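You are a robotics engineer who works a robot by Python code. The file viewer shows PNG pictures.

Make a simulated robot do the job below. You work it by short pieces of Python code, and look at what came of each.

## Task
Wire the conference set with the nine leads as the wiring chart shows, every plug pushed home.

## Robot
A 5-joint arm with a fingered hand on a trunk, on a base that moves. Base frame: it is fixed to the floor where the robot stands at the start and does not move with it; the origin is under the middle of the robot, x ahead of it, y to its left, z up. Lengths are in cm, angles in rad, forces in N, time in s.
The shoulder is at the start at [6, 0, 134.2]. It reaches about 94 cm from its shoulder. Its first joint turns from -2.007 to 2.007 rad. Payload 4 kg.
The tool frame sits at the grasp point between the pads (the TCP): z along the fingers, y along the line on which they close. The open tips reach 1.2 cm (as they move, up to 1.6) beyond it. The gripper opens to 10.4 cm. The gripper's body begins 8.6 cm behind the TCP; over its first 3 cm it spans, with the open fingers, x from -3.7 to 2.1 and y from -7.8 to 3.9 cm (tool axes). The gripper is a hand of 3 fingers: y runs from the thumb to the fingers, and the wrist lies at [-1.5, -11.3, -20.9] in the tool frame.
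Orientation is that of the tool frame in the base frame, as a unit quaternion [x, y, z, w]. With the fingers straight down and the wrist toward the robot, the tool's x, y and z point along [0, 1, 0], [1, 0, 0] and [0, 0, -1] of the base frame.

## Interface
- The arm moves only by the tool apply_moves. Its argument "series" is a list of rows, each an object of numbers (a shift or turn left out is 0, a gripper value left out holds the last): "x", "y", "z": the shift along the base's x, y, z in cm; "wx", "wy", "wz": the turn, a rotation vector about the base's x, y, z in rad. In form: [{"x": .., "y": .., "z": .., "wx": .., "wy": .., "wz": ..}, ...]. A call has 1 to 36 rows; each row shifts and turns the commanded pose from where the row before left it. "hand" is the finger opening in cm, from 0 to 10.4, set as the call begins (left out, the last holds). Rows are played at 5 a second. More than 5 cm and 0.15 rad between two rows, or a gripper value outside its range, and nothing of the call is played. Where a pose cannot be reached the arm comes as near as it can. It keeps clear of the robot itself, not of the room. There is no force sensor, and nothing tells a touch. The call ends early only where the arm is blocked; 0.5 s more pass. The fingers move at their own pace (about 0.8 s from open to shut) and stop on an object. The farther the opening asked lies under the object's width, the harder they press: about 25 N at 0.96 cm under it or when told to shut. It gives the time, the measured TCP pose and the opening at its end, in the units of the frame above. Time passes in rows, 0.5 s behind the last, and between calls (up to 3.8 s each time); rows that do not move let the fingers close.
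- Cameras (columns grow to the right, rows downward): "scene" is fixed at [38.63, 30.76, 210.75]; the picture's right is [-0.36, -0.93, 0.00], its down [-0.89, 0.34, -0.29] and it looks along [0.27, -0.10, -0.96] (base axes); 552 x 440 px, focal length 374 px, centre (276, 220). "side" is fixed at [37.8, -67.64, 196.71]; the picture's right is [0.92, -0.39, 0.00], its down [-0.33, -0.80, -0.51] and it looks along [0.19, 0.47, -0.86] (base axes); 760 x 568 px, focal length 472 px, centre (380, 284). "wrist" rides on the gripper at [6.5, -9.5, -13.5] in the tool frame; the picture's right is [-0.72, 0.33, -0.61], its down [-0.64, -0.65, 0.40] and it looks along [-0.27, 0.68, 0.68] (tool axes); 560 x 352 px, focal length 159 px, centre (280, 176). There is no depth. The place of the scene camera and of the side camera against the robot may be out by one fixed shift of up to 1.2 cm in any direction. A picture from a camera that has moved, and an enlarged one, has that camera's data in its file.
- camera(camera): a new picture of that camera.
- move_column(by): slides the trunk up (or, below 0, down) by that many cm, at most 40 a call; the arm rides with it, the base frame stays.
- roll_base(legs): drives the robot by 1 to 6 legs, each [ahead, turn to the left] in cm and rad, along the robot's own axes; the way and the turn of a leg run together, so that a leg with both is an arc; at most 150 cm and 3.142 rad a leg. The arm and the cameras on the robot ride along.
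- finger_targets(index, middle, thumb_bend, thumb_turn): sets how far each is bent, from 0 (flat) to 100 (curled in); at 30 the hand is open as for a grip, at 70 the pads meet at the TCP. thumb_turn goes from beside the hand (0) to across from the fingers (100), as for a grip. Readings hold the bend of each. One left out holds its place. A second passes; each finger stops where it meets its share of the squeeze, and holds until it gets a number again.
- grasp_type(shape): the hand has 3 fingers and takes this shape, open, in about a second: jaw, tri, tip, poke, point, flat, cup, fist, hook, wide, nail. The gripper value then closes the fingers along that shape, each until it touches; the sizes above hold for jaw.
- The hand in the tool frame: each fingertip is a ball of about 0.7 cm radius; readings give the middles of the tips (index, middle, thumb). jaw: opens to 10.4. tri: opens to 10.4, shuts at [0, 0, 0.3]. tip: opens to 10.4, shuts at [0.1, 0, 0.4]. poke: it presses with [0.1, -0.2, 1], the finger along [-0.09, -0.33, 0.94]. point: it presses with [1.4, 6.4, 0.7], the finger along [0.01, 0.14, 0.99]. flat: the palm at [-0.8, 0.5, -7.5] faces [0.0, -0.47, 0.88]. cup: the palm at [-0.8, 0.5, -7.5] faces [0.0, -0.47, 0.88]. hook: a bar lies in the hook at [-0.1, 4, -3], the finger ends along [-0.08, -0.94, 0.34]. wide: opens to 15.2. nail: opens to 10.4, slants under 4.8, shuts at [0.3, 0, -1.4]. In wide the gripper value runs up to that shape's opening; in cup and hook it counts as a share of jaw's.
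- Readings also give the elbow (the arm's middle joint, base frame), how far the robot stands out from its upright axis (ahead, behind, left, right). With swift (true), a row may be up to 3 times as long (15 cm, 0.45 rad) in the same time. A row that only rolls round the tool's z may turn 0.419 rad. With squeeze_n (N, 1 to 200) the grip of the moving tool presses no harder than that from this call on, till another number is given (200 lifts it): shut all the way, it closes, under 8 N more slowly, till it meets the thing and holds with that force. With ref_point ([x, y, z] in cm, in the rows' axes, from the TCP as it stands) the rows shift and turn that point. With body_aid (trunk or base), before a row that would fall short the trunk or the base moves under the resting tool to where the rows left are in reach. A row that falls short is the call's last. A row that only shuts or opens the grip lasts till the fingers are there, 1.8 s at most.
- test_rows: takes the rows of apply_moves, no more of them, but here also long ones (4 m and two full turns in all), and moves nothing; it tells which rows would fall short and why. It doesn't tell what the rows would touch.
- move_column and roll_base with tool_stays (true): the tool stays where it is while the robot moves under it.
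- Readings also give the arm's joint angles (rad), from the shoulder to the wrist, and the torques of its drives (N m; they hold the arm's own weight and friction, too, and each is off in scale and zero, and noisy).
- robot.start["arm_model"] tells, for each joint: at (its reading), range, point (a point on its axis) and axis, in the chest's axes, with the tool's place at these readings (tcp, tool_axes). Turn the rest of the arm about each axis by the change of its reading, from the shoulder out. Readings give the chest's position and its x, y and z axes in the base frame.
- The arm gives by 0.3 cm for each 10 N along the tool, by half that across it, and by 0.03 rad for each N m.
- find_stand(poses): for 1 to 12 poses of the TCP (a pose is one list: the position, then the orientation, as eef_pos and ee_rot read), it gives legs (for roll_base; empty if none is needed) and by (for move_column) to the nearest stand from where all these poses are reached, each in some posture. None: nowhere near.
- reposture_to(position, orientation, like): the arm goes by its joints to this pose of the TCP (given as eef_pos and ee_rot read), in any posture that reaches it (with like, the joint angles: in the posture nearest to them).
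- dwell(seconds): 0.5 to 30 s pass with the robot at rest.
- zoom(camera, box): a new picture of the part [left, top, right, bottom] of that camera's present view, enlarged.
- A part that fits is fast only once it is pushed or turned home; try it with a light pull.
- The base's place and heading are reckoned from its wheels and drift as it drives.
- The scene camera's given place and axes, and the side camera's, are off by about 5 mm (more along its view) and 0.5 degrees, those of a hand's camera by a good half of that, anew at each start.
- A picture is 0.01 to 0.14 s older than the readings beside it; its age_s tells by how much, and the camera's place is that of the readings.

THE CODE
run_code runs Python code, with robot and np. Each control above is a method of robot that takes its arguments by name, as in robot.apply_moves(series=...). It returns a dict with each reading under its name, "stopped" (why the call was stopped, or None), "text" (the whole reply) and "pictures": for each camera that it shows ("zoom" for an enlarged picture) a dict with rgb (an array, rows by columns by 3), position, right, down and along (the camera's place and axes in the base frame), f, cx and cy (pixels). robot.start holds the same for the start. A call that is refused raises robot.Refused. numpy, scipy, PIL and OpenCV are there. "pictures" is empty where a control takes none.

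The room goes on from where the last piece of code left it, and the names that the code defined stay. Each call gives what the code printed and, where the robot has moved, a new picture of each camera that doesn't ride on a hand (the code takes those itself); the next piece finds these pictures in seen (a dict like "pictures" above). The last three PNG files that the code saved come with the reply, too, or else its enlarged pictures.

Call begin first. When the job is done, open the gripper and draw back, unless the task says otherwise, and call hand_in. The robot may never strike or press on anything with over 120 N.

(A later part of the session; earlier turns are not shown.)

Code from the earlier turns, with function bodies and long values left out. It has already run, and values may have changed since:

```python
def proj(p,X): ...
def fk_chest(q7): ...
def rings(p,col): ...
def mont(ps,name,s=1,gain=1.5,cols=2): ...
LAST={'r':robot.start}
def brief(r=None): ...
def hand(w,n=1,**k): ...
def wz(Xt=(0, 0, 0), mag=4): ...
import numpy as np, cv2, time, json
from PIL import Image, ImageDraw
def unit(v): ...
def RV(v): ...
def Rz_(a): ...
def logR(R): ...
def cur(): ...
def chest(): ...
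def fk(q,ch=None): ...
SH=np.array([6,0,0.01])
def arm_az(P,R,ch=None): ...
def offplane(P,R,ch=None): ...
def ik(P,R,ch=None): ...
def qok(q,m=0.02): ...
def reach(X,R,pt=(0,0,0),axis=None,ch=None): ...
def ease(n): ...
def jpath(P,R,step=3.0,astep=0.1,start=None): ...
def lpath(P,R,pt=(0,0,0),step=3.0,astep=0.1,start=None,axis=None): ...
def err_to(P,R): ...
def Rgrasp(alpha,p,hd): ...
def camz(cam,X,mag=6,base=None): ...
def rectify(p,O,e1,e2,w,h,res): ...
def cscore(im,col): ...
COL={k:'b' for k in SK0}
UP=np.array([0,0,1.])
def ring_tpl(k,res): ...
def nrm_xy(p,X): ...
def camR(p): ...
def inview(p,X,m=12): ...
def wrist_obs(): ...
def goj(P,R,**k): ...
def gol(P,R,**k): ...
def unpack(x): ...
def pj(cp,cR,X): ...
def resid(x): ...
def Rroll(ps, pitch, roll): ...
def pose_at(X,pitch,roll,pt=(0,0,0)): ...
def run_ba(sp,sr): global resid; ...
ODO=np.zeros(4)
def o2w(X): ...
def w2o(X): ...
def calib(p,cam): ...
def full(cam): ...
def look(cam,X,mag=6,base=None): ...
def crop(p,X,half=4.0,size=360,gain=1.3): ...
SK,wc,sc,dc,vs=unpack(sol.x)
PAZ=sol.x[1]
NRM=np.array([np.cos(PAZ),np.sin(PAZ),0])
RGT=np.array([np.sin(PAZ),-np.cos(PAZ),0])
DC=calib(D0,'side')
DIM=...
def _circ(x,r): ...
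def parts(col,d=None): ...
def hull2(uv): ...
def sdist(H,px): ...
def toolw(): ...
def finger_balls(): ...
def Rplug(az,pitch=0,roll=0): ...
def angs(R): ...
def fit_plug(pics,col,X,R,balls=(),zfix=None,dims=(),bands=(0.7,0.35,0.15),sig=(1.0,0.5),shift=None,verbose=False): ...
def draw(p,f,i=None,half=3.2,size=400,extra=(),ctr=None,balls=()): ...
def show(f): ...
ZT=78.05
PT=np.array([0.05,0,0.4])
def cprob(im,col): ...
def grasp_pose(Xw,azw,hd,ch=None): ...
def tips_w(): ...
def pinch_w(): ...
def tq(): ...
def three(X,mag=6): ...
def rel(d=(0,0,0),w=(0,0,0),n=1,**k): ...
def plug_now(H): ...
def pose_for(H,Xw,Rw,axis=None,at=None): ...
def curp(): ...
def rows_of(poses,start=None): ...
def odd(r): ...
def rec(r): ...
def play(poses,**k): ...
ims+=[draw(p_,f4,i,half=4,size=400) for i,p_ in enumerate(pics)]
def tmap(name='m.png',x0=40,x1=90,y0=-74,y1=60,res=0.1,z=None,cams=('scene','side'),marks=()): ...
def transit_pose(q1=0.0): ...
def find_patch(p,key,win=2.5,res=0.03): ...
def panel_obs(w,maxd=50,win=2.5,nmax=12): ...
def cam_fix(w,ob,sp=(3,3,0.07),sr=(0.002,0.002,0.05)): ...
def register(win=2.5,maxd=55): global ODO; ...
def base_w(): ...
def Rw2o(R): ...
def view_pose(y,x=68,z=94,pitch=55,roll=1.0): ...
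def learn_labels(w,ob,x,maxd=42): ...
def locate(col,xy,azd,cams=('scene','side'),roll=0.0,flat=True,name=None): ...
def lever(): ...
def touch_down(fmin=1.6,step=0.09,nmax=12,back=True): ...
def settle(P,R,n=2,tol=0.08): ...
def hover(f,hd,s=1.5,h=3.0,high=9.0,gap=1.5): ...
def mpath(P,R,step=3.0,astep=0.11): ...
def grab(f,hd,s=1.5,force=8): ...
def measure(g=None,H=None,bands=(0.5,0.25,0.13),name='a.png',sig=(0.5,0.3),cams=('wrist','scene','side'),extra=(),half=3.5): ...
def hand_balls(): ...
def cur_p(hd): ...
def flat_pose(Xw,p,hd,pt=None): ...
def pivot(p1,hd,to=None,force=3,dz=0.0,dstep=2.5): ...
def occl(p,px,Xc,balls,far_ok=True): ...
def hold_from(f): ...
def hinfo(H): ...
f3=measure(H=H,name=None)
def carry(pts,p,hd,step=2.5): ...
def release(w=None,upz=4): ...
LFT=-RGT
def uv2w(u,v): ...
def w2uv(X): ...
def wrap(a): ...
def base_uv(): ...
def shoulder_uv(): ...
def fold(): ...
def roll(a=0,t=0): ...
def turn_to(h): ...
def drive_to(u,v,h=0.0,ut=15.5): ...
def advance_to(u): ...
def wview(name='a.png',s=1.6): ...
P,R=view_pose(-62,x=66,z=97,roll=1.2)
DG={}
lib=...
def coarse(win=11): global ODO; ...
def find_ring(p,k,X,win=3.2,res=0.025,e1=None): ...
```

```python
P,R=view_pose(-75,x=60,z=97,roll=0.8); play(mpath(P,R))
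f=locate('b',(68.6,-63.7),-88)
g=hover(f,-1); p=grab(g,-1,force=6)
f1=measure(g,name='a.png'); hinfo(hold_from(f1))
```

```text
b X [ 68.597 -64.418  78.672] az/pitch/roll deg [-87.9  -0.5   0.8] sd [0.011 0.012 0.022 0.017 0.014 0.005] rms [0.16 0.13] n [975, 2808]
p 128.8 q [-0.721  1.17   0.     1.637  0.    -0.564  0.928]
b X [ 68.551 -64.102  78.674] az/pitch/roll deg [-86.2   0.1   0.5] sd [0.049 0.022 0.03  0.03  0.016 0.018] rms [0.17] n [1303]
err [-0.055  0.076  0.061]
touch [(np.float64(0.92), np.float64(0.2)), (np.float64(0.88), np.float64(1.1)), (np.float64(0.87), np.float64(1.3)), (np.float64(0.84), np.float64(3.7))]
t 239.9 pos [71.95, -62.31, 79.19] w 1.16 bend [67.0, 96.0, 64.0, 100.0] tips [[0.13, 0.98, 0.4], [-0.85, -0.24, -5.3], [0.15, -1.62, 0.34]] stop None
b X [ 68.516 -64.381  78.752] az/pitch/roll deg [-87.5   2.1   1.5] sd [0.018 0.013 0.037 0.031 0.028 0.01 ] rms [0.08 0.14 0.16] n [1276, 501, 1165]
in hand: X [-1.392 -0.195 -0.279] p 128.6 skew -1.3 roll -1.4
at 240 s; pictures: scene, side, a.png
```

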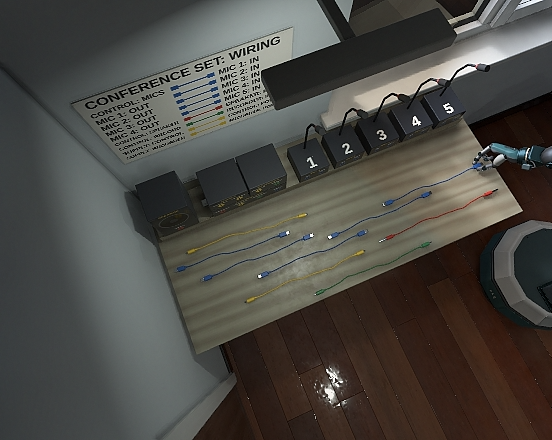

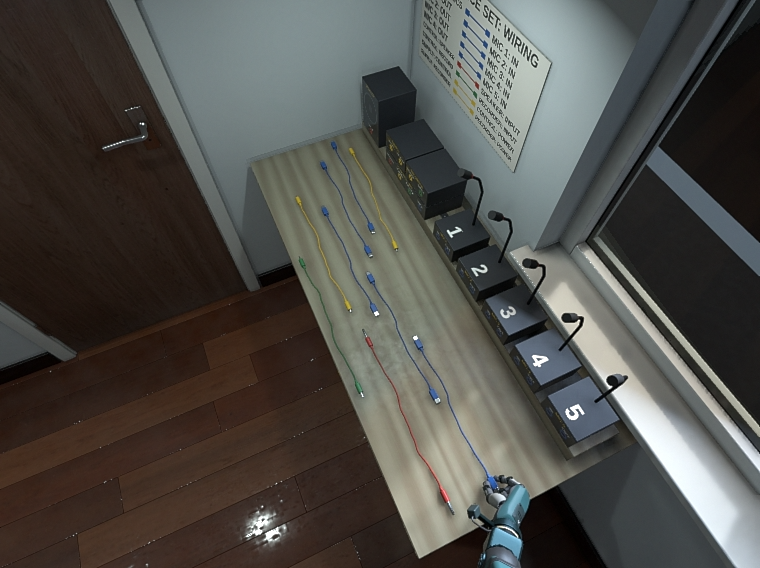

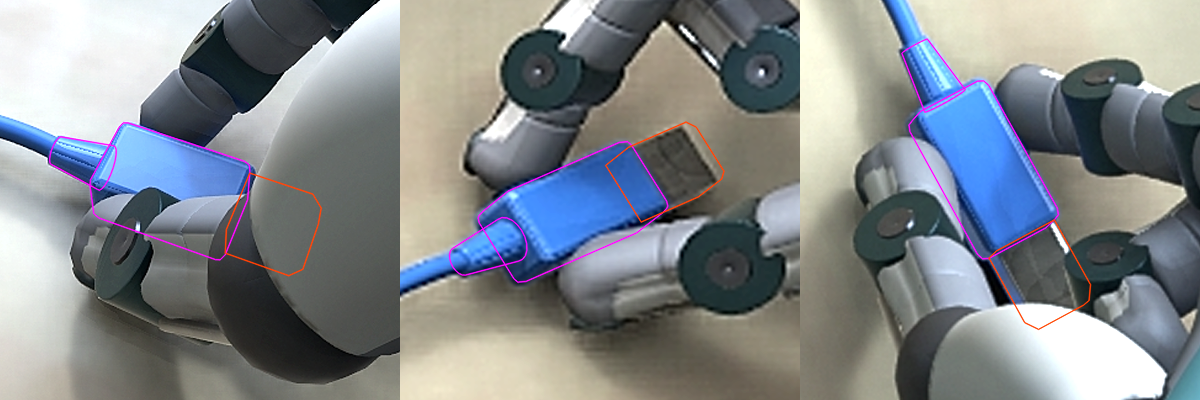

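```python
def guess_flat(col,hd,s=1.55):
    az=cur_p(hd)[1]; R=Rplug(az); P,Rt=toolw(); t=tips_w(); X=(t[0]+t[2])/2+R[:,0]*s; X[2]=ZT+DIM[col]['H']/2+0.05
    return dict(X=X,R=R,col=col,d=DIM[col])
pivot(np.radians(85),-1,to=(70,-61.5)); print(tq())
f2=measure(guess_flat('b',-1),name='a.png'); hinfo(hold_from(f2))
pivot(np.radians(42),-1,to=(72,-60)); print(tq())
f2=measure(guess_flat('b',-1),name='b.png'); hinfo(hold_from(f2))
```

```text
pivot [126.354 -86.017] [ 85.034 -39.207] [ 69.904 -61.441  78.887]
t 244.0 pos [73.3, -60.81, 79.29] w 0.88 bend [66.0, 97.0, 64.0, 100.0] tips [[0.09, 1.03, 0.44], [-0.85, -0.24, -5.3], [0.09, -1.55, 0.31]] stop None
[  0.64 -21.33  -4.33  -0.5   -0.01]
b X [ 71.094 -62.75   78.823] az/pitch/roll deg [-44.1   1.4  -4.9] sd [0.032 0.063 0.097 0.054 0.025 0.013] rms [ 0.1   0.18 -1.  ] n [1452, 403, 0]
in hand: X [-1.501 -0.365  0.772] p 86.6 skew -4.8 roll 5.2
pivot [ 85.034 -39.207] [41.949  1.787] [ 72.071 -60.042  78.815]
t 248.4 pos [75.2, -59.42, 79.12] w 0.83 bend [67.0, 97.0, 65.0, 100.0] tips [[0.16, 0.89, 0.35], [-0.85, -0.24, -5.3], [0.04, -1.34, 0.32]] stop None
[  0.36 -20.92  -4.12  -0.63   0.06]
b X [ 73.867 -60.508  78.862] az/pitch/roll deg [-8.5  4.5 -0.6] sd [0.014 0.012 0.033 0.016 0.024 0.008] rms [0.18 0.22 0.27] n [886, 412, 1222]
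in hand: X [-0.978 -0.51   1.683] p 46.4 skew -10.3 roll 1.3
at 249 s; pictures: scene, side, a.png, b.png
```

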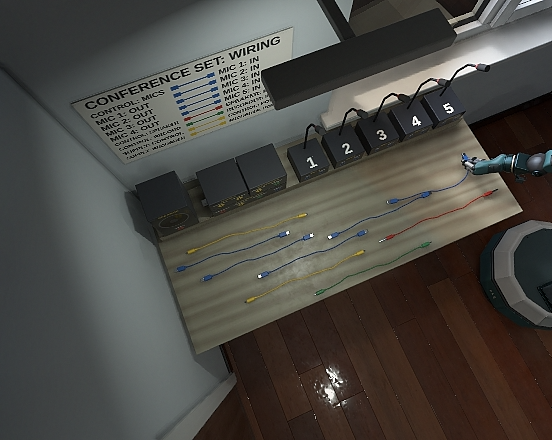

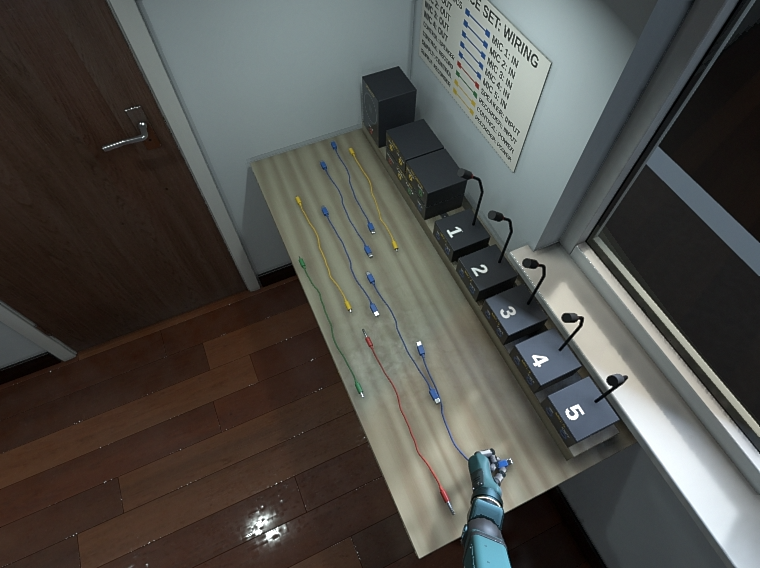

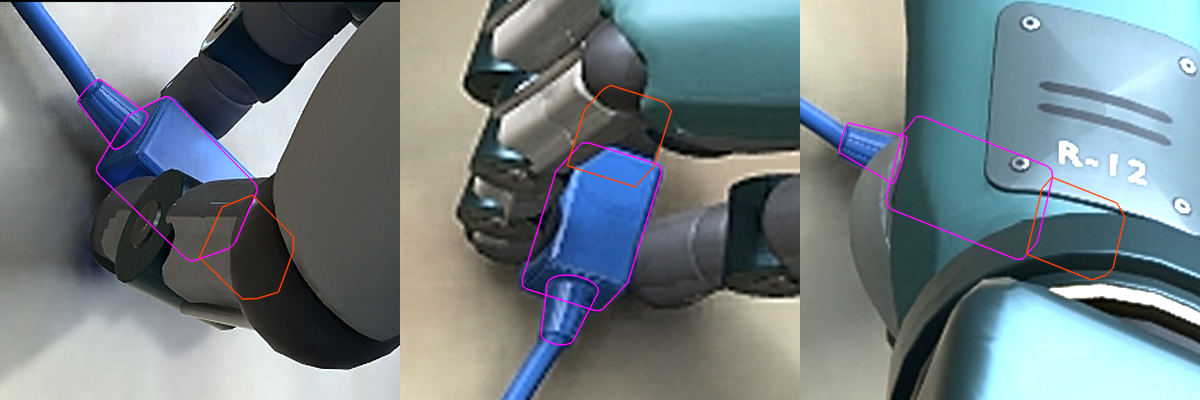

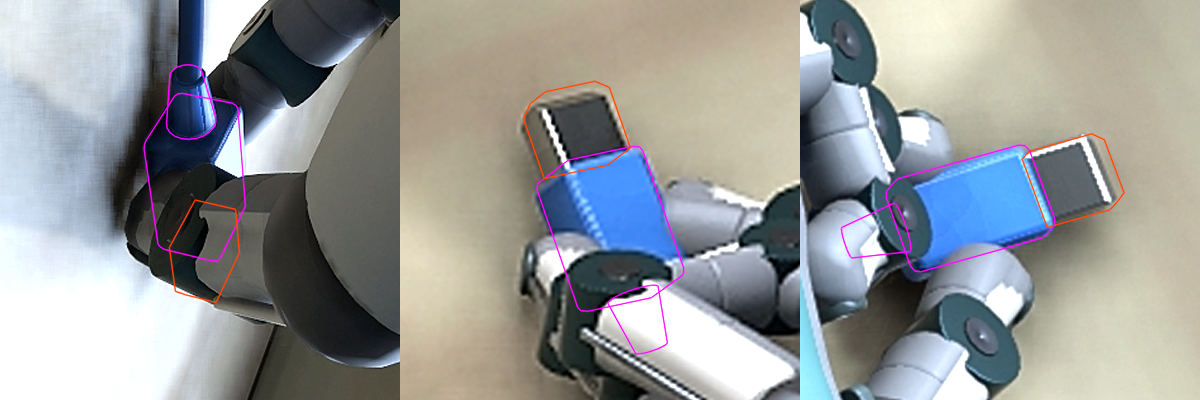

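```python
H=hold_from(f2)
hand(0,squeeze_n=12); rel(n=2); f2=measure(H=H,name=None); hinfo(hold_from(f2))
pivot(np.radians(54),-1,force=12); pivot(np.radians(41),-1,force=12); print(tq())
f2=measure(guess_flat('b',-1),name='b.png'); hinfo(hold_from(f2))
```

```text
b X [ 73.877 -60.484  78.916] az/pitch/roll deg [-8.1  4.5 -0.7] sd [0.014 0.011 0.033 0.016 0.025 0.007] rms [0.22 0.2  0.27] n [729, 401, 1178]
in hand: X [-0.994 -0.501  1.656] p 46.5 skew -9.8 roll 1.4
pivot [42.099  1.577] [53.707 -5.348] [ 72.053 -60.048  78.808]
t 251.4 pos [75.25, -59.4, 79.16] w 0.79 bend [68.0, 100.0, 65.0, 100.0] tips [[0.05, 0.8, 0.47], [-0.86, -0.16, -5.71], [0.14, -1.33, 0.34]] stop None
pivot [53.707 -5.348] [41.439  1.948] [ 72.064 -60.072  78.788]
t 253.2 pos [75.19, -59.45, 79.09] w 0.73 bend [67.0, 100.0, 65.0, 100.0] tips [[0.1, 0.94, 0.42], [-0.74, -0.22, -5.85], [0.12, -1.31, 0.17]] stop None
[ -0.29 -20.29  -3.51  -0.48   0.13]
b X [ 73.855 -60.522  78.898] az/pitch/roll deg [-8.9  5.7 -0.3] sd [0.014 0.011 0.033 0.016 0.025 0.007] rms [0.22 0.22 0.28] n [830, 427, 1270]
in hand: X [-1.079 -0.52   1.659] p 47.2 skew -10.8 roll 1.0
at 253 s; pictures: scene, side, b.png
```

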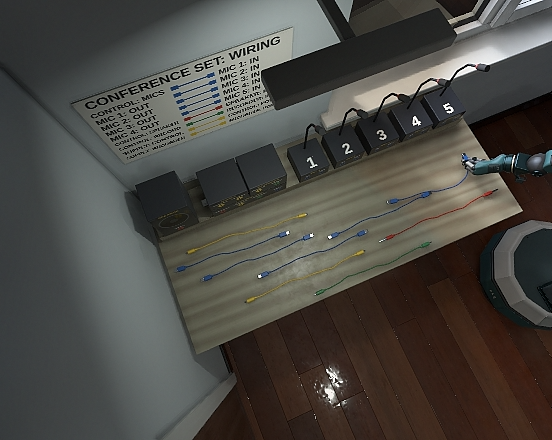

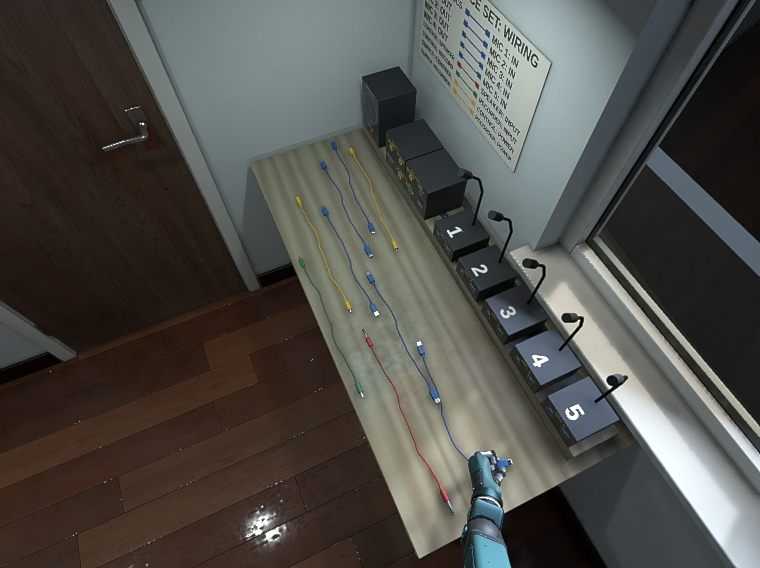

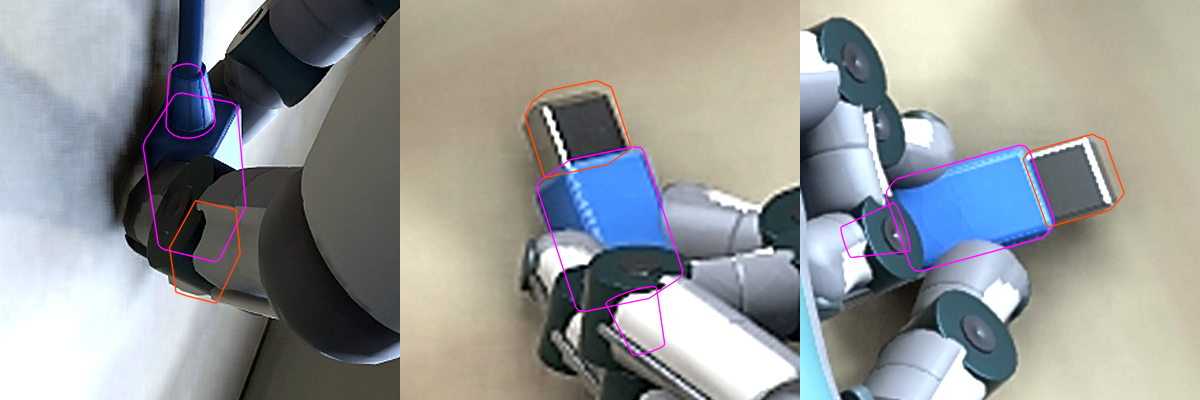

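```python
pivot(np.radians(118),-1,to=(68.5,-62.5),force=3); print(tq())
f2=measure(guess_flat('b',-1),name='a.png'); hinfo(hold_from(f2))
```

```text
pivot [41.439  1.948] [117.699 -79.407] [ 68.57  -62.482  79.029]
t 260.5 pos [71.99, -62.06, 79.36] w 0.74 bend [67.0, 98.0, 65.0, 100.0] tips [[0.12, 0.9, 0.36], [-0.82, -0.28, -5.5], [0.12, -1.34, 0.27]] stop None
[  0.43 -20.88  -3.58  -0.63   0.06]
b X [ 68.796 -64.154  78.989] az/pitch/roll deg [-78.2   4.3 -11.1] sd [0.019 0.014 0.043 0.037 0.023 0.013] rms [0.1  0.17 0.13] n [1441, 404, 853]
in hand: X [-1.354 -0.098 -0.346] p 122.1 skew 1.3 roll 10.8
at 260 s; pictures: scene, side, a.png
```

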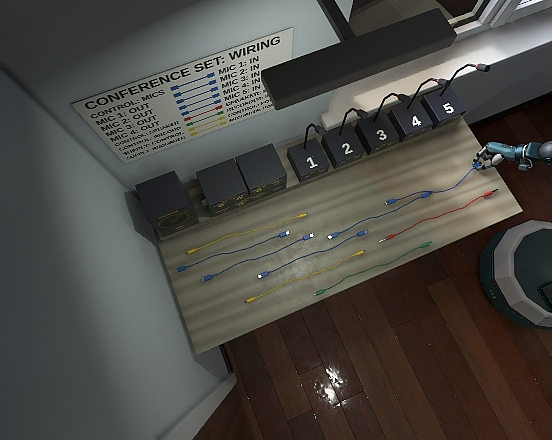

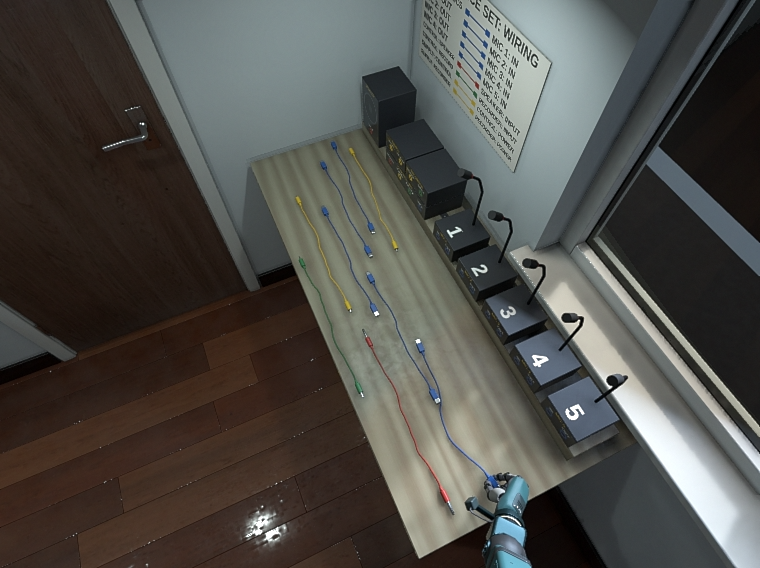

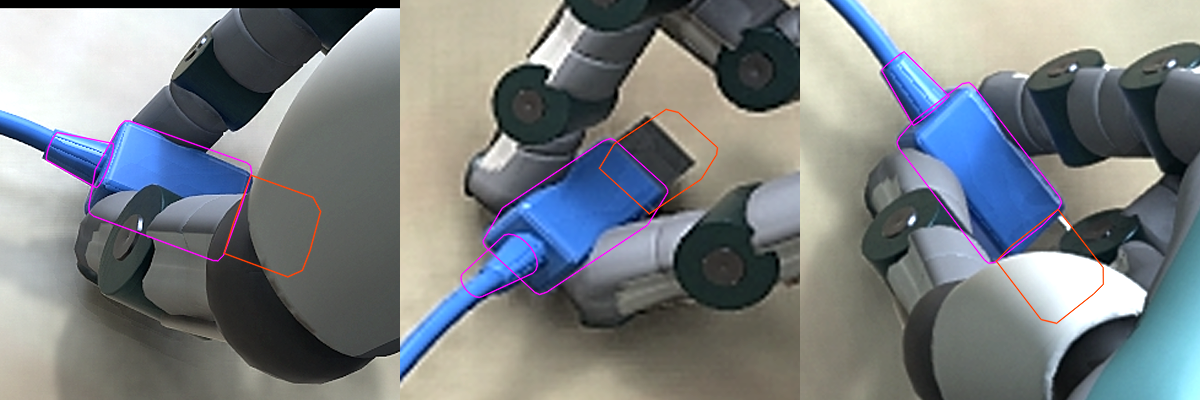

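```python
release(3.2,6)
P,R=pose_at(w2o([62,-62,95]),np.radians(53),0.0); play(mpath(P,R))
def ft(**k):
    r=rec(robot.finger_targets(**k)); return r
ft(thumb_bend=45); print(LAST['r']['bend'],LAST['r']['fingertips'],LAST['r']['shape'])
for b in (60,66,70,72,74,76,78,82):
    ft(index=b); print(b,LAST['r']['bend'],LAST['r']['fingertips'])
ft(index=45)
for b in (55,62,66,70,74,78):
    ft(thumb_bend=b); print('th',b,LAST['r']['bend'],LAST['r']['fingertips'][2])
ft(thumb_bend=60)
for b in (95,90,80,100):
    ft(thumb_turn=b); print('turn',b,LAST['r']['bend'],LAST['r']['fingertips'][2])
Image.new('RGB',(8,8)).save('a.png')
```

```text
[56.0, 93.0, 52.0, 100.0] [[0.02, 2.35, 0.53], [-0.93, -0.35, -4.83], [-0.11, -3.6, 0.3]] fingers
60 [58.0, 93.0, 49.0, 100.0] [[0.26, 2.18, 0.5], [-0.93, -0.35, -4.83], [-0.18, -3.76, 0.31]]
66 [61.0, 93.0, 49.0, 100.0] [[0.71, 1.98, 0.53], [-0.93, -0.35, -4.83], [-0.18, -3.87, 0.32]]
70 [63.0, 93.0, 49.0, 100.0] [[0.71, 1.47, 0.5], [-0.93, -0.35, -4.83], [-0.18, -3.87, 0.32]]
72 [69.0, 93.0, 50.0, 100.0] [[0.66, 0.88, 0.37], [-0.93, -0.35, -4.83], [-0.18, -3.87, 0.32]]
74 [72.0, 93.0, 52.0, 100.0] [[0.57, 0.09, 0.09], [-0.93, -0.35, -4.83], [-0.18, -3.87, 0.32]]
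76 [74.0, 93.0, 53.0, 100.0] [[0.55, -0.04, -0.08], [-0.93, -0.35, -4.83], [-0.18, -3.87, 0.32]]
78 [75.0, 93.0, 54.0, 100.0] [[0.6, -0.41, -0.35], [-0.93, -0.35, -4.83], [-0.18, -3.87, 0.32]]
82 [76.0, 93.0, 56.0, 100.0] [[0.51, -0.8, -0.5], [-0.93, -0.35, -4.83], [-0.25, -3.85, 0.31]]
th 55 [66.0, 93.0, 55.0, 100.0] [-0.01, -2.88, 0.32]
th 62 [56.0, 93.0, 62.0, 100.0] [0.16, -1.86, 0.23]
th 66 [50.0, 93.0, 65.0, 100.0] [0.15, -1.38, 0.25]
th 70 [46.0, 93.0, 71.0, 100.0] [0.17, -0.72, 0.3]
th 74 [45.0, 93.0, 76.0, 100.0] [0.23, -0.24, 0.22]
th 78 [44.0, 93.0, 78.0, 100.0] [0.29, 0.39, -0.13]
turn 95 [44.0, 93.0, 62.0, 98.0] [0.65, -1.21, 0.12]
turn 90 [44.0, 93.0, 55.0, 97.0] [0.71, -2.19, 0.33]
turn 80 [44.0, 93.0, 54.0, 97.0] [0.71, -2.19, 0.33]
turn 100 [44.0, 93.0, 60.0, 100.0] [0.11, -2.04, 0.31]
at 289 s; pictures: scene, side, a.png
```

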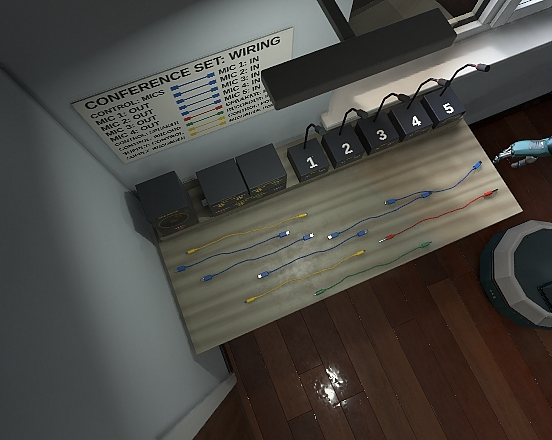

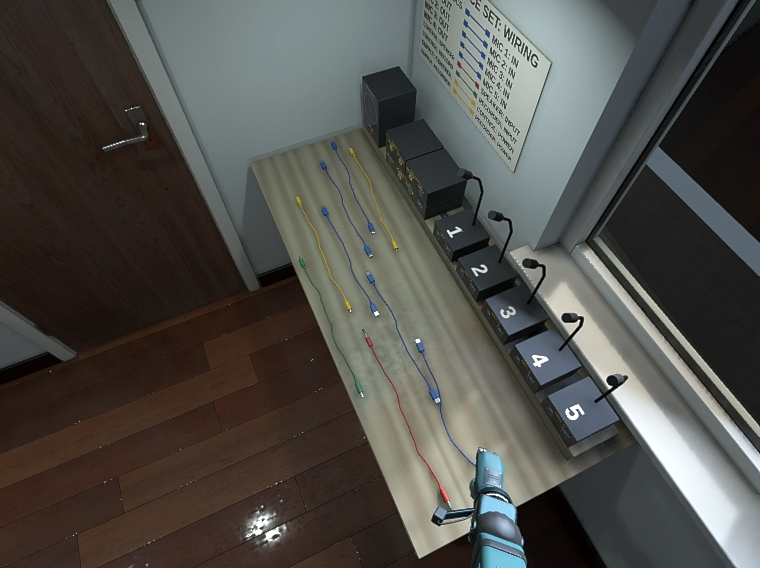

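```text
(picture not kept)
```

```python
rec(robot.grasp_type(shape='tip')); hand(0.9,squeeze_n=200)
Xw=np.array([58,-62,108.]); xdir=unit(DC['position']-Xw); zt=unit(np.cross(xdir,np.cross([1,0.3,0],xdir))); Rt=np.column_stack([xdir,np.cross(zt,xdir),zt])
P,R=reach(w2o(Xw),Rw2o(Rt),axis=Rw2o(np.eye(3))@xdir); print(ik(P,R))
play(mpath(P,R))
def sideview(half=4.0,res=0.016):
    P,R=toolw(); O=P+R@np.array([0,0,-1.5]); z=look('side',O)
    im=rectify(z,O,R[:,1],R[:,2],half,half,res); im=np.clip(im*1.2,0,255).astype(np.uint8)
    for t in np.array(LAST['r']['fingertips'])[[0,2]]:
        cv2.circle(im,(int((t[1]+half)/res),int((t[2]+1.5+half)/res)),int(0.7/res),(0,255,0),1,cv2.LINE_AA)
    for y in range(-3,4):
        for z_ in range(-5,3): cv2.drawMarker(im,(int((y+half)/res),int((z_+1.5+half)/res)),(255,0,255),cv2.MARKER_CROSS,5,1)
    print(LAST['r']['bend'],LAST['r']['fingertips']); return im
ims=[sideview()]
ft(index=75,thumb_bend=55); ft(index=75); ims.append(sideview())
rec(robot.grasp_type(shape='nail')); hand(1.2); hand(1.2); ims.append(sideview())
mont(ims,'a.png',1,1,3)
```

```text
Traceback (most recent call last):
  File "code44", line 3, in <module>
    P,R=reach(w2o(Xw),Rw2o(Rt),axis=Rw2o(np.eye(3))@xdir); print(ik(P,R))
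                                                                 ~~^^^^^
ValueError: out of reach 83.9
at 293 s; pictures: scene, side
```

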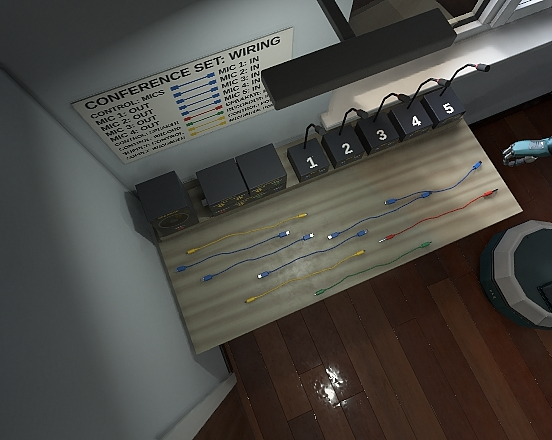

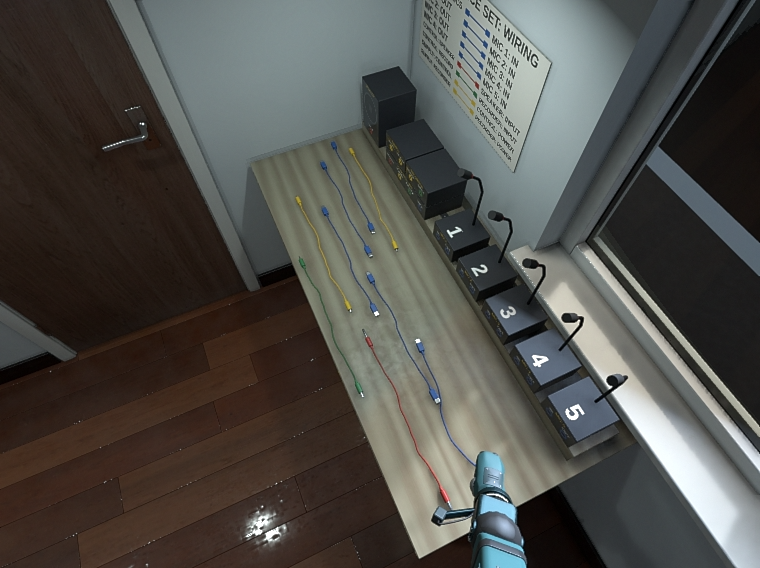

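```python
Xw=np.array([60,-58,104.]); xdir=unit(DC['position']-Xw)
best=max(((pose_at(w2o(Xw),np.radians(pi_),ro)[1][:,0]@xdir,pi_,ro) for pi_ in range(-10,30,2) for ro in np.arange(1.2,2.0,0.05))); print(best)
P,R=pose_at(w2o(Xw),np.radians(best[1]),best[2]); print(ik(P,R))
play(mpath(P,R))
def sideview(half=4.0,res=0.016):
    P,R=toolw(); O=P+R@np.array([0,0,-1.5]); z=look('side',O)
    im=rectify(z,O,R[:,1],R[:,2],half,half,res); im=np.clip(im*1.2,0,255).astype(np.uint8)
    for t in np.array(LAST['r']['fingertips'])[[0,2]]:
        cv2.circle(im,(int((t[1]+half)/res),int((t[2]+1.5+half)/res)),int(0.7/res),(0,255,0),1,cv2.LINE_AA)
    for y in range(-3,4):
        for z_ in range(-5,3): cv2.drawMarker(im,(int((y+half)/res),int((z_+1.5+half)/res)),(255,0,255),cv2.MARKER_CROSS,5,1)
    print(LAST['r']['bend'],LAST['r']['fingertips']); return im
ims=[sideview()]
ft(index=75,thumb_bend=55); ft(index=75); ims.append(sideview())
rec(robot.grasp_type(shape='nail')); hand(1.2); hand(1.2); ims.append(sideview())
mont(ims,'a.png',1,1,3)
```

```text
(np.float64(0.9986897043422681), -10, np.float64(1.4500000000000002))
[-0.873  1.063  0.     1.909  0.    -1.575  1.45 ]
[66.0, 93.0, 68.0, 100.0] [[0.13, 1.09, 0.38], [-0.8, -0.4, -4.7], [0.01, -1.21, 0.34]]
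[75.0, 93.0, 58.0, 100.0] [[0.5, -0.31, -0.4], [-0.8, -0.4, -4.7], [-0.27, -2.65, 0.26]]
[73.0, 93.0, 50.0, 100.0] [[0.3, 1.34, -1.29], [-0.87, -0.38, -4.72], [0.38, -1.36, -1.45]]
at 303 s; pictures: scene, side, a.png
```

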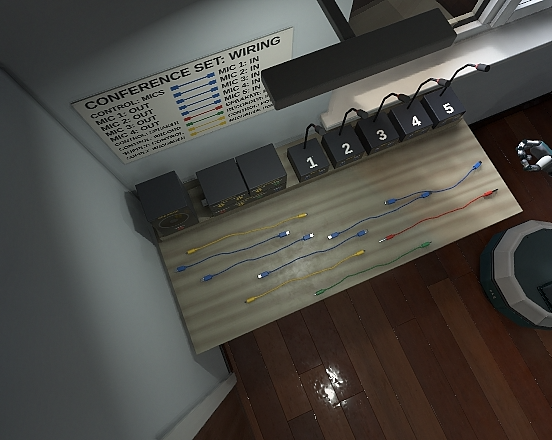

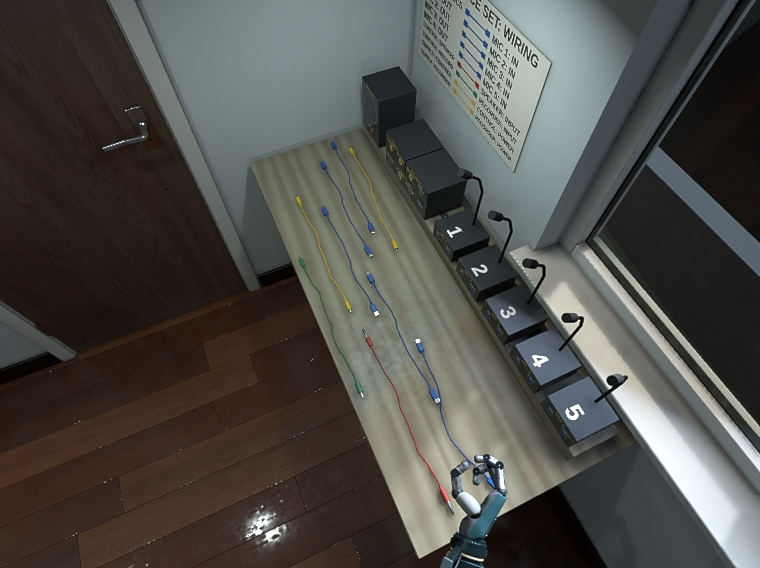

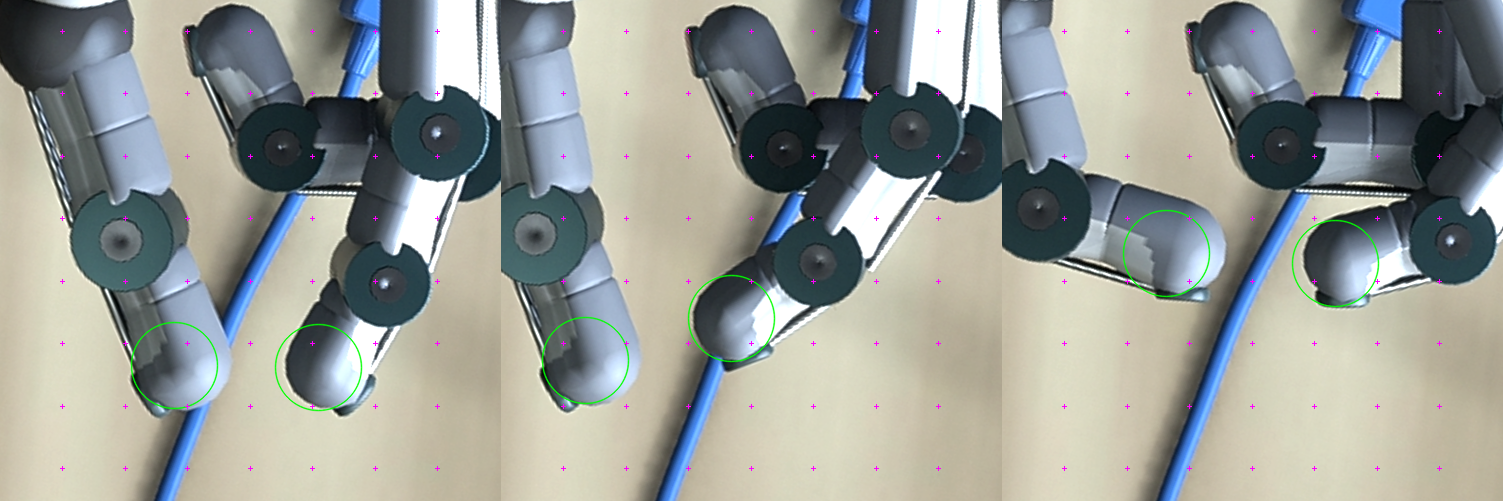

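```python
lib=r'''
def find_plug(col,xy,rad=4.0,cam='side'):
    """body centre and azimuth of the plug of this colour nearest xy, lying on the table"""
    O=np.array([xy[0],xy[1],ZT+0.7]); z=look(cam,O,5); res=0.05; hw=rad+3
    im=rectify(z,O,[0,-1,0],[-1,0,0],hw,hw,res); m=cprob(im,col); best=None; W=DIM[col]['W']+0.2
    n=int(3.6/res); a=(np.arange(2*n+1)-n)*res; A,B=np.meshgrid(a,a)
    for az in np.radians(np.arange(-180,180,6)):
        s=-B*np.cos(az)-A*np.sin(az); t=B*np.sin(az)-A*np.cos(az)
        pos=((abs(s)<1.3)&(abs(t)<W/2))|((s<0)&(s>-2.3)&(abs(t)<0.33))|((s<0)&(s>-3.3)&(abs(t)<0.2))
        T=pos*1.0-0.5*(~pos&(abs(t)<W/2+0.5)&(s>-2.3)&(s<2.4))
        c=cv2.filter2D(m,-1,T.astype(np.float32)); aa=(np.arange(c.shape[0])*res-hw); c=np.where(aa[:,None]**2+aa[None]**2<rad**2,c,-1)
        j,i=np.unravel_index(np.argmax(c),c.shape)
        if best is None or c[j,i]>best[0]: best=(c[j,i],O[0]-aa[j],O[1]-aa[i],np.degrees(az),c[j,i]/pos.sum())
    print('found',np.round(best[1:],2)); return best[1:3],best[3]
def hover(f,hd,s=1.4,h=3.0,high=9.0,gap=1.5,skew=0.0):
    a=f['R'][:,0]; az=np.arctan2(a[1],a[0])+hd*np.radians(skew); Xp=f['X']-a*s; Xp[2]=ZT+0.77
    P,R,p=grasp_pose(Xp+[0,0,h],az,hd); q=ik(P,R); print('p',np.degrees(p).round(1),'q',q)
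    assert qok(q) and np.radians(35)<p<np.radians(143)
    hand(f['d']['W']+gap,squeeze_n=200)
    Pc,Rc=cur()
    if np.linalg.norm((P-Pc)[:2])>3 or np.linalg.norm(logR(R@Rc.T))>0.3:
        if Pc[2]<P[2]+high-h-1: gol(Pc+[0,0,P[2]+high-h-Pc[2]],Rc)
        play(mpath(P+[0,0,high-h],R))
    gol(P,R); settle(P,R,1)
    w=full('wrist'); pics=[look('wrist',f['X'],5,w)]
    g=fit_plug(pics,f['col'],f['X'],f['R'],balls=hand_balls(),bands=(0.4,0.2),sig=(0.1,0.02),zfix=f['X'][2],shift=[0.01]); g['pics']=pics
    d=g['X']-f['X']; print('wrist sees it shifted by',d,'n',g['n'],'rms',g['rms'])
    out=dict(f); 
    if np.linalg.norm(d)<0.6 and g['rms'][0]<0.2:
        out['X']=f['X']+(d-a*(d@a))*0.7+a*(d@a)*0.3
    return out
def grab(f,hd,s=1.4,force=8,skew=0.0):
    a=f['R'][:,0]; az=np.arctan2(a[1],a[0])+hd*np.radians(skew); Xp=f['X']-a*s; Xp[2]=ZT+1.2
    P,R,p=grasp_pose(Xp,az,hd); gol(P,R,step=0.8); settle(P,R,1)
    z=touch_down()
    hand(0,squeeze_n=force); rel(n=2); brief()
    return p
def touch_down(fmin=1.6,step=0.09,nmax=12,back=True):
    t0=np.mean([tq()[1]]+[rel()['joint torques'][1] for _ in range(1)]); L=lever(); log=[]; F=F2=0
    for i in range(nmax):
        rel([0,0,-step]); F=(tq()[1]-t0)/L; log.append('%.2f:%.1f'%(pinch_w()[2]-ZT,F))
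        if F>fmin:
            rel(); F2=(tq()[1]-t0)/L
            if F2>fmin*0.7: break
    else: print('no touch')
    print('touch',*log)
    if back: rel([0,0,min(0.2,0.045*(F+F2)/2)])
    return pinch_w()[2]
'''
open('lib14.py','w').write(lib); exec(lib)
rec(robot.grasp_type(shape='tip')); hand(3)
P,R=view_pose(-80,x=56,z=97,roll=0.8); play(mpath(P,R))
f=locate('b',*find_plug('b',(68.5,-63)))
g=hover(f,-1,skew=8); p=grab(g,-1,force=20,skew=8)
f1=measure(g,name='a.png'); hinfo(hold_from(f1))
pivot(np.radians(42),-1,to=(72,-60),force=20); print(tq())
f2=measure(guess_flat('b',-1,1.45),name='b.png'); hinfo(hold_from(f2))
```

```text
found [ 68.55 -63.15 -72.     0.92]
b X [ 69.067 -64.296  78.667] az/pitch/roll deg [-68.3  -1.8  -0.4] sd [0.01  0.011 0.021 0.015 0.013 0.004] rms [0.15 0.12] n [946, 2781]
p 114.3 q [-0.728  1.133  0.     1.559  0.    -0.306  0.643]
wrist sees it shifted by [-0.059  0.074 -0.   ] n [4061] rms [0.07]
touch 0.96:0.2 0.96:0.0 0.98:-0.2 0.94:1.8
t 321.8 pos [72.03, -62.41, 79.34] w 1.18 bend [66.0, 100.0, 66.0, 100.0] tips [[0.1, 1.18, 0.4], [-0.8, -0.27, -5.8], [0.17, -1.24, 0.35]] stop None
b X [ 69.291 -64.185  78.782] az/pitch/roll deg [-69.6  -1.3   0.8] sd [0.015 0.013 0.034 0.027 0.015 0.007] rms [0.08 0.16 0.11] n [2262, 469, 982]
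in hand: X [-1.263  0.095 -0.021] p 112.8 skew 6.6 roll -0.4
pivot [114.072 -75.988] [42.352  1.309] [ 71.988 -59.913  79.174]
t 328.2 pos [75.12, -59.29, 79.48] w 1.08 bend [66.0, 100.0, 66.0, 100.0] tips [[0.1, 1.18, 0.4], [-0.8, -0.27, -5.8], [0.1, -1.22, 0.25]] stop None
[  0.04 -18.69  -3.38  -0.15   0.14]
b X [ 73.437 -60.043  79.521] az/pitch/roll deg [-1.4 19.1 -1.8] sd [0.014 0.011 0.03  0.02  0.018 0.007] rms [0.15 0.19 0.22] n [1009, 361, 1024]
in hand: X [-1.094 -0.038  1.221] p 61.3 skew -2.7 roll 3.0
at 328 s; pictures: scene, side, a.png, b.png
```

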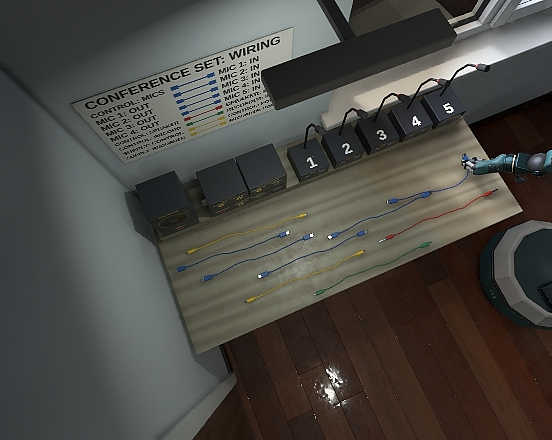

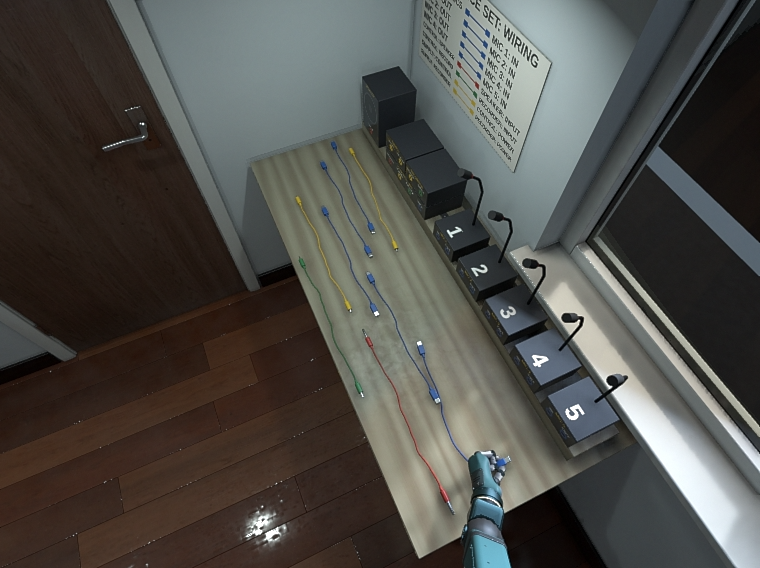

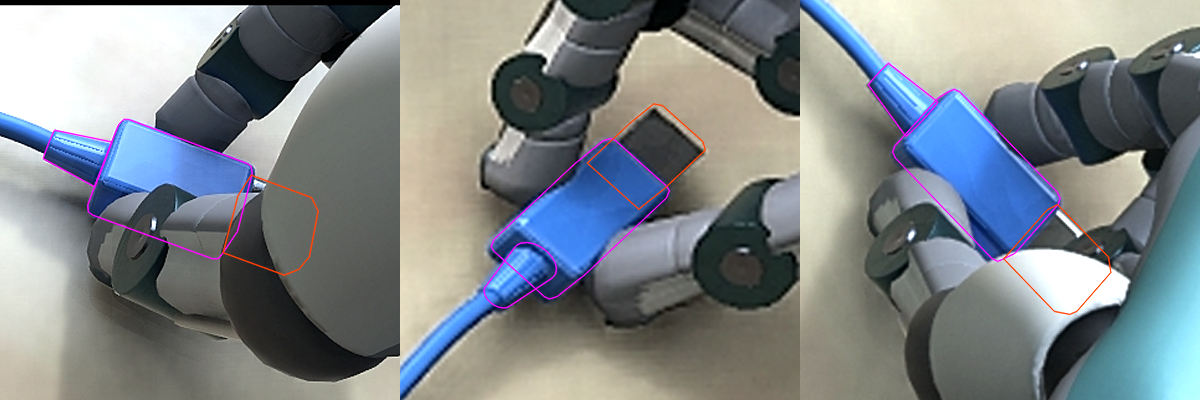

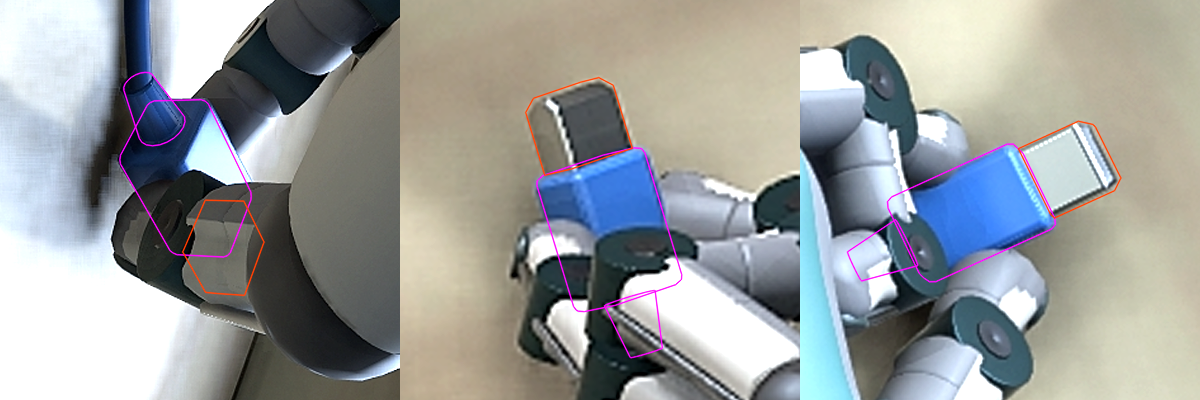

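```python
hand(0,squeeze_n=4); rel(n=3); print(pinch_w(),tq()); f2=measure(f2,name=None); hinfo(hold_from(f2))
rel([0,0,-0.15]); rel(n=2); print(pinch_w(),tq()); f2=measure(f2,name=None); hinfo(hold_from(f2))
hand(0,squeeze_n=25); rel(n=2); brief(); rel([0,0,2],n=3); g=dict(f2); g['X']=f2['X']+[0,0,1.9]
f2=measure(g,name='a.png'); H=hold_from(f2); hinfo(H)
```

```text
[ 72.02  -60.033  78.794] [ -0.11 -20.09  -4.    -0.64   0.09]
b X [ 73.65  -60.072  79.145] az/pitch/roll deg [-1.6  8.2 -2.2] sd [0.013 0.011 0.033 0.018 0.024 0.007] rms [0.2  0.19 0.23] n [736, 432, 1177]
in hand: X [-1.012 -0.084  1.407] p 50.4 skew -2.9 roll 2.9
[ 72.08  -60.011  78.744] [ -0.21 -20.61  -3.67  -0.64   0.08]
b X [ 73.711 -60.068  79.038] az/pitch/roll deg [-2.4 11.7 -2.2] sd [0.013 0.012 0.032 0.019 0.021 0.008] rms [0.19 0.23 0.24] n [947, 379, 1113]
in hand: X [-1.183  0.027  1.417] p 54.1 skew -3.7 roll 3.3
t 332.0 pos [75.21, -59.4, 79.06] w 1.33 bend [66.0, 100.0, 66.0, 100.0] tips [[0.08, 1.17, 0.26], [-0.79, -0.22, -5.94], [-0.02, -1.22, 0.26]] stop None
b X [ 73.525 -60.056  80.994] az/pitch/roll deg [-2.5  9.7 -0.2] sd [0.014 0.011 0.032 0.018 0.022 0.008] rms [0.17 0.21 0.2 ] n [961, 362, 984]
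in hand: X [-1.028  0.004  1.426] p 51.9 skew -3.8 roll 1.1
at 333 s; pictures: scene, side, a.png
```

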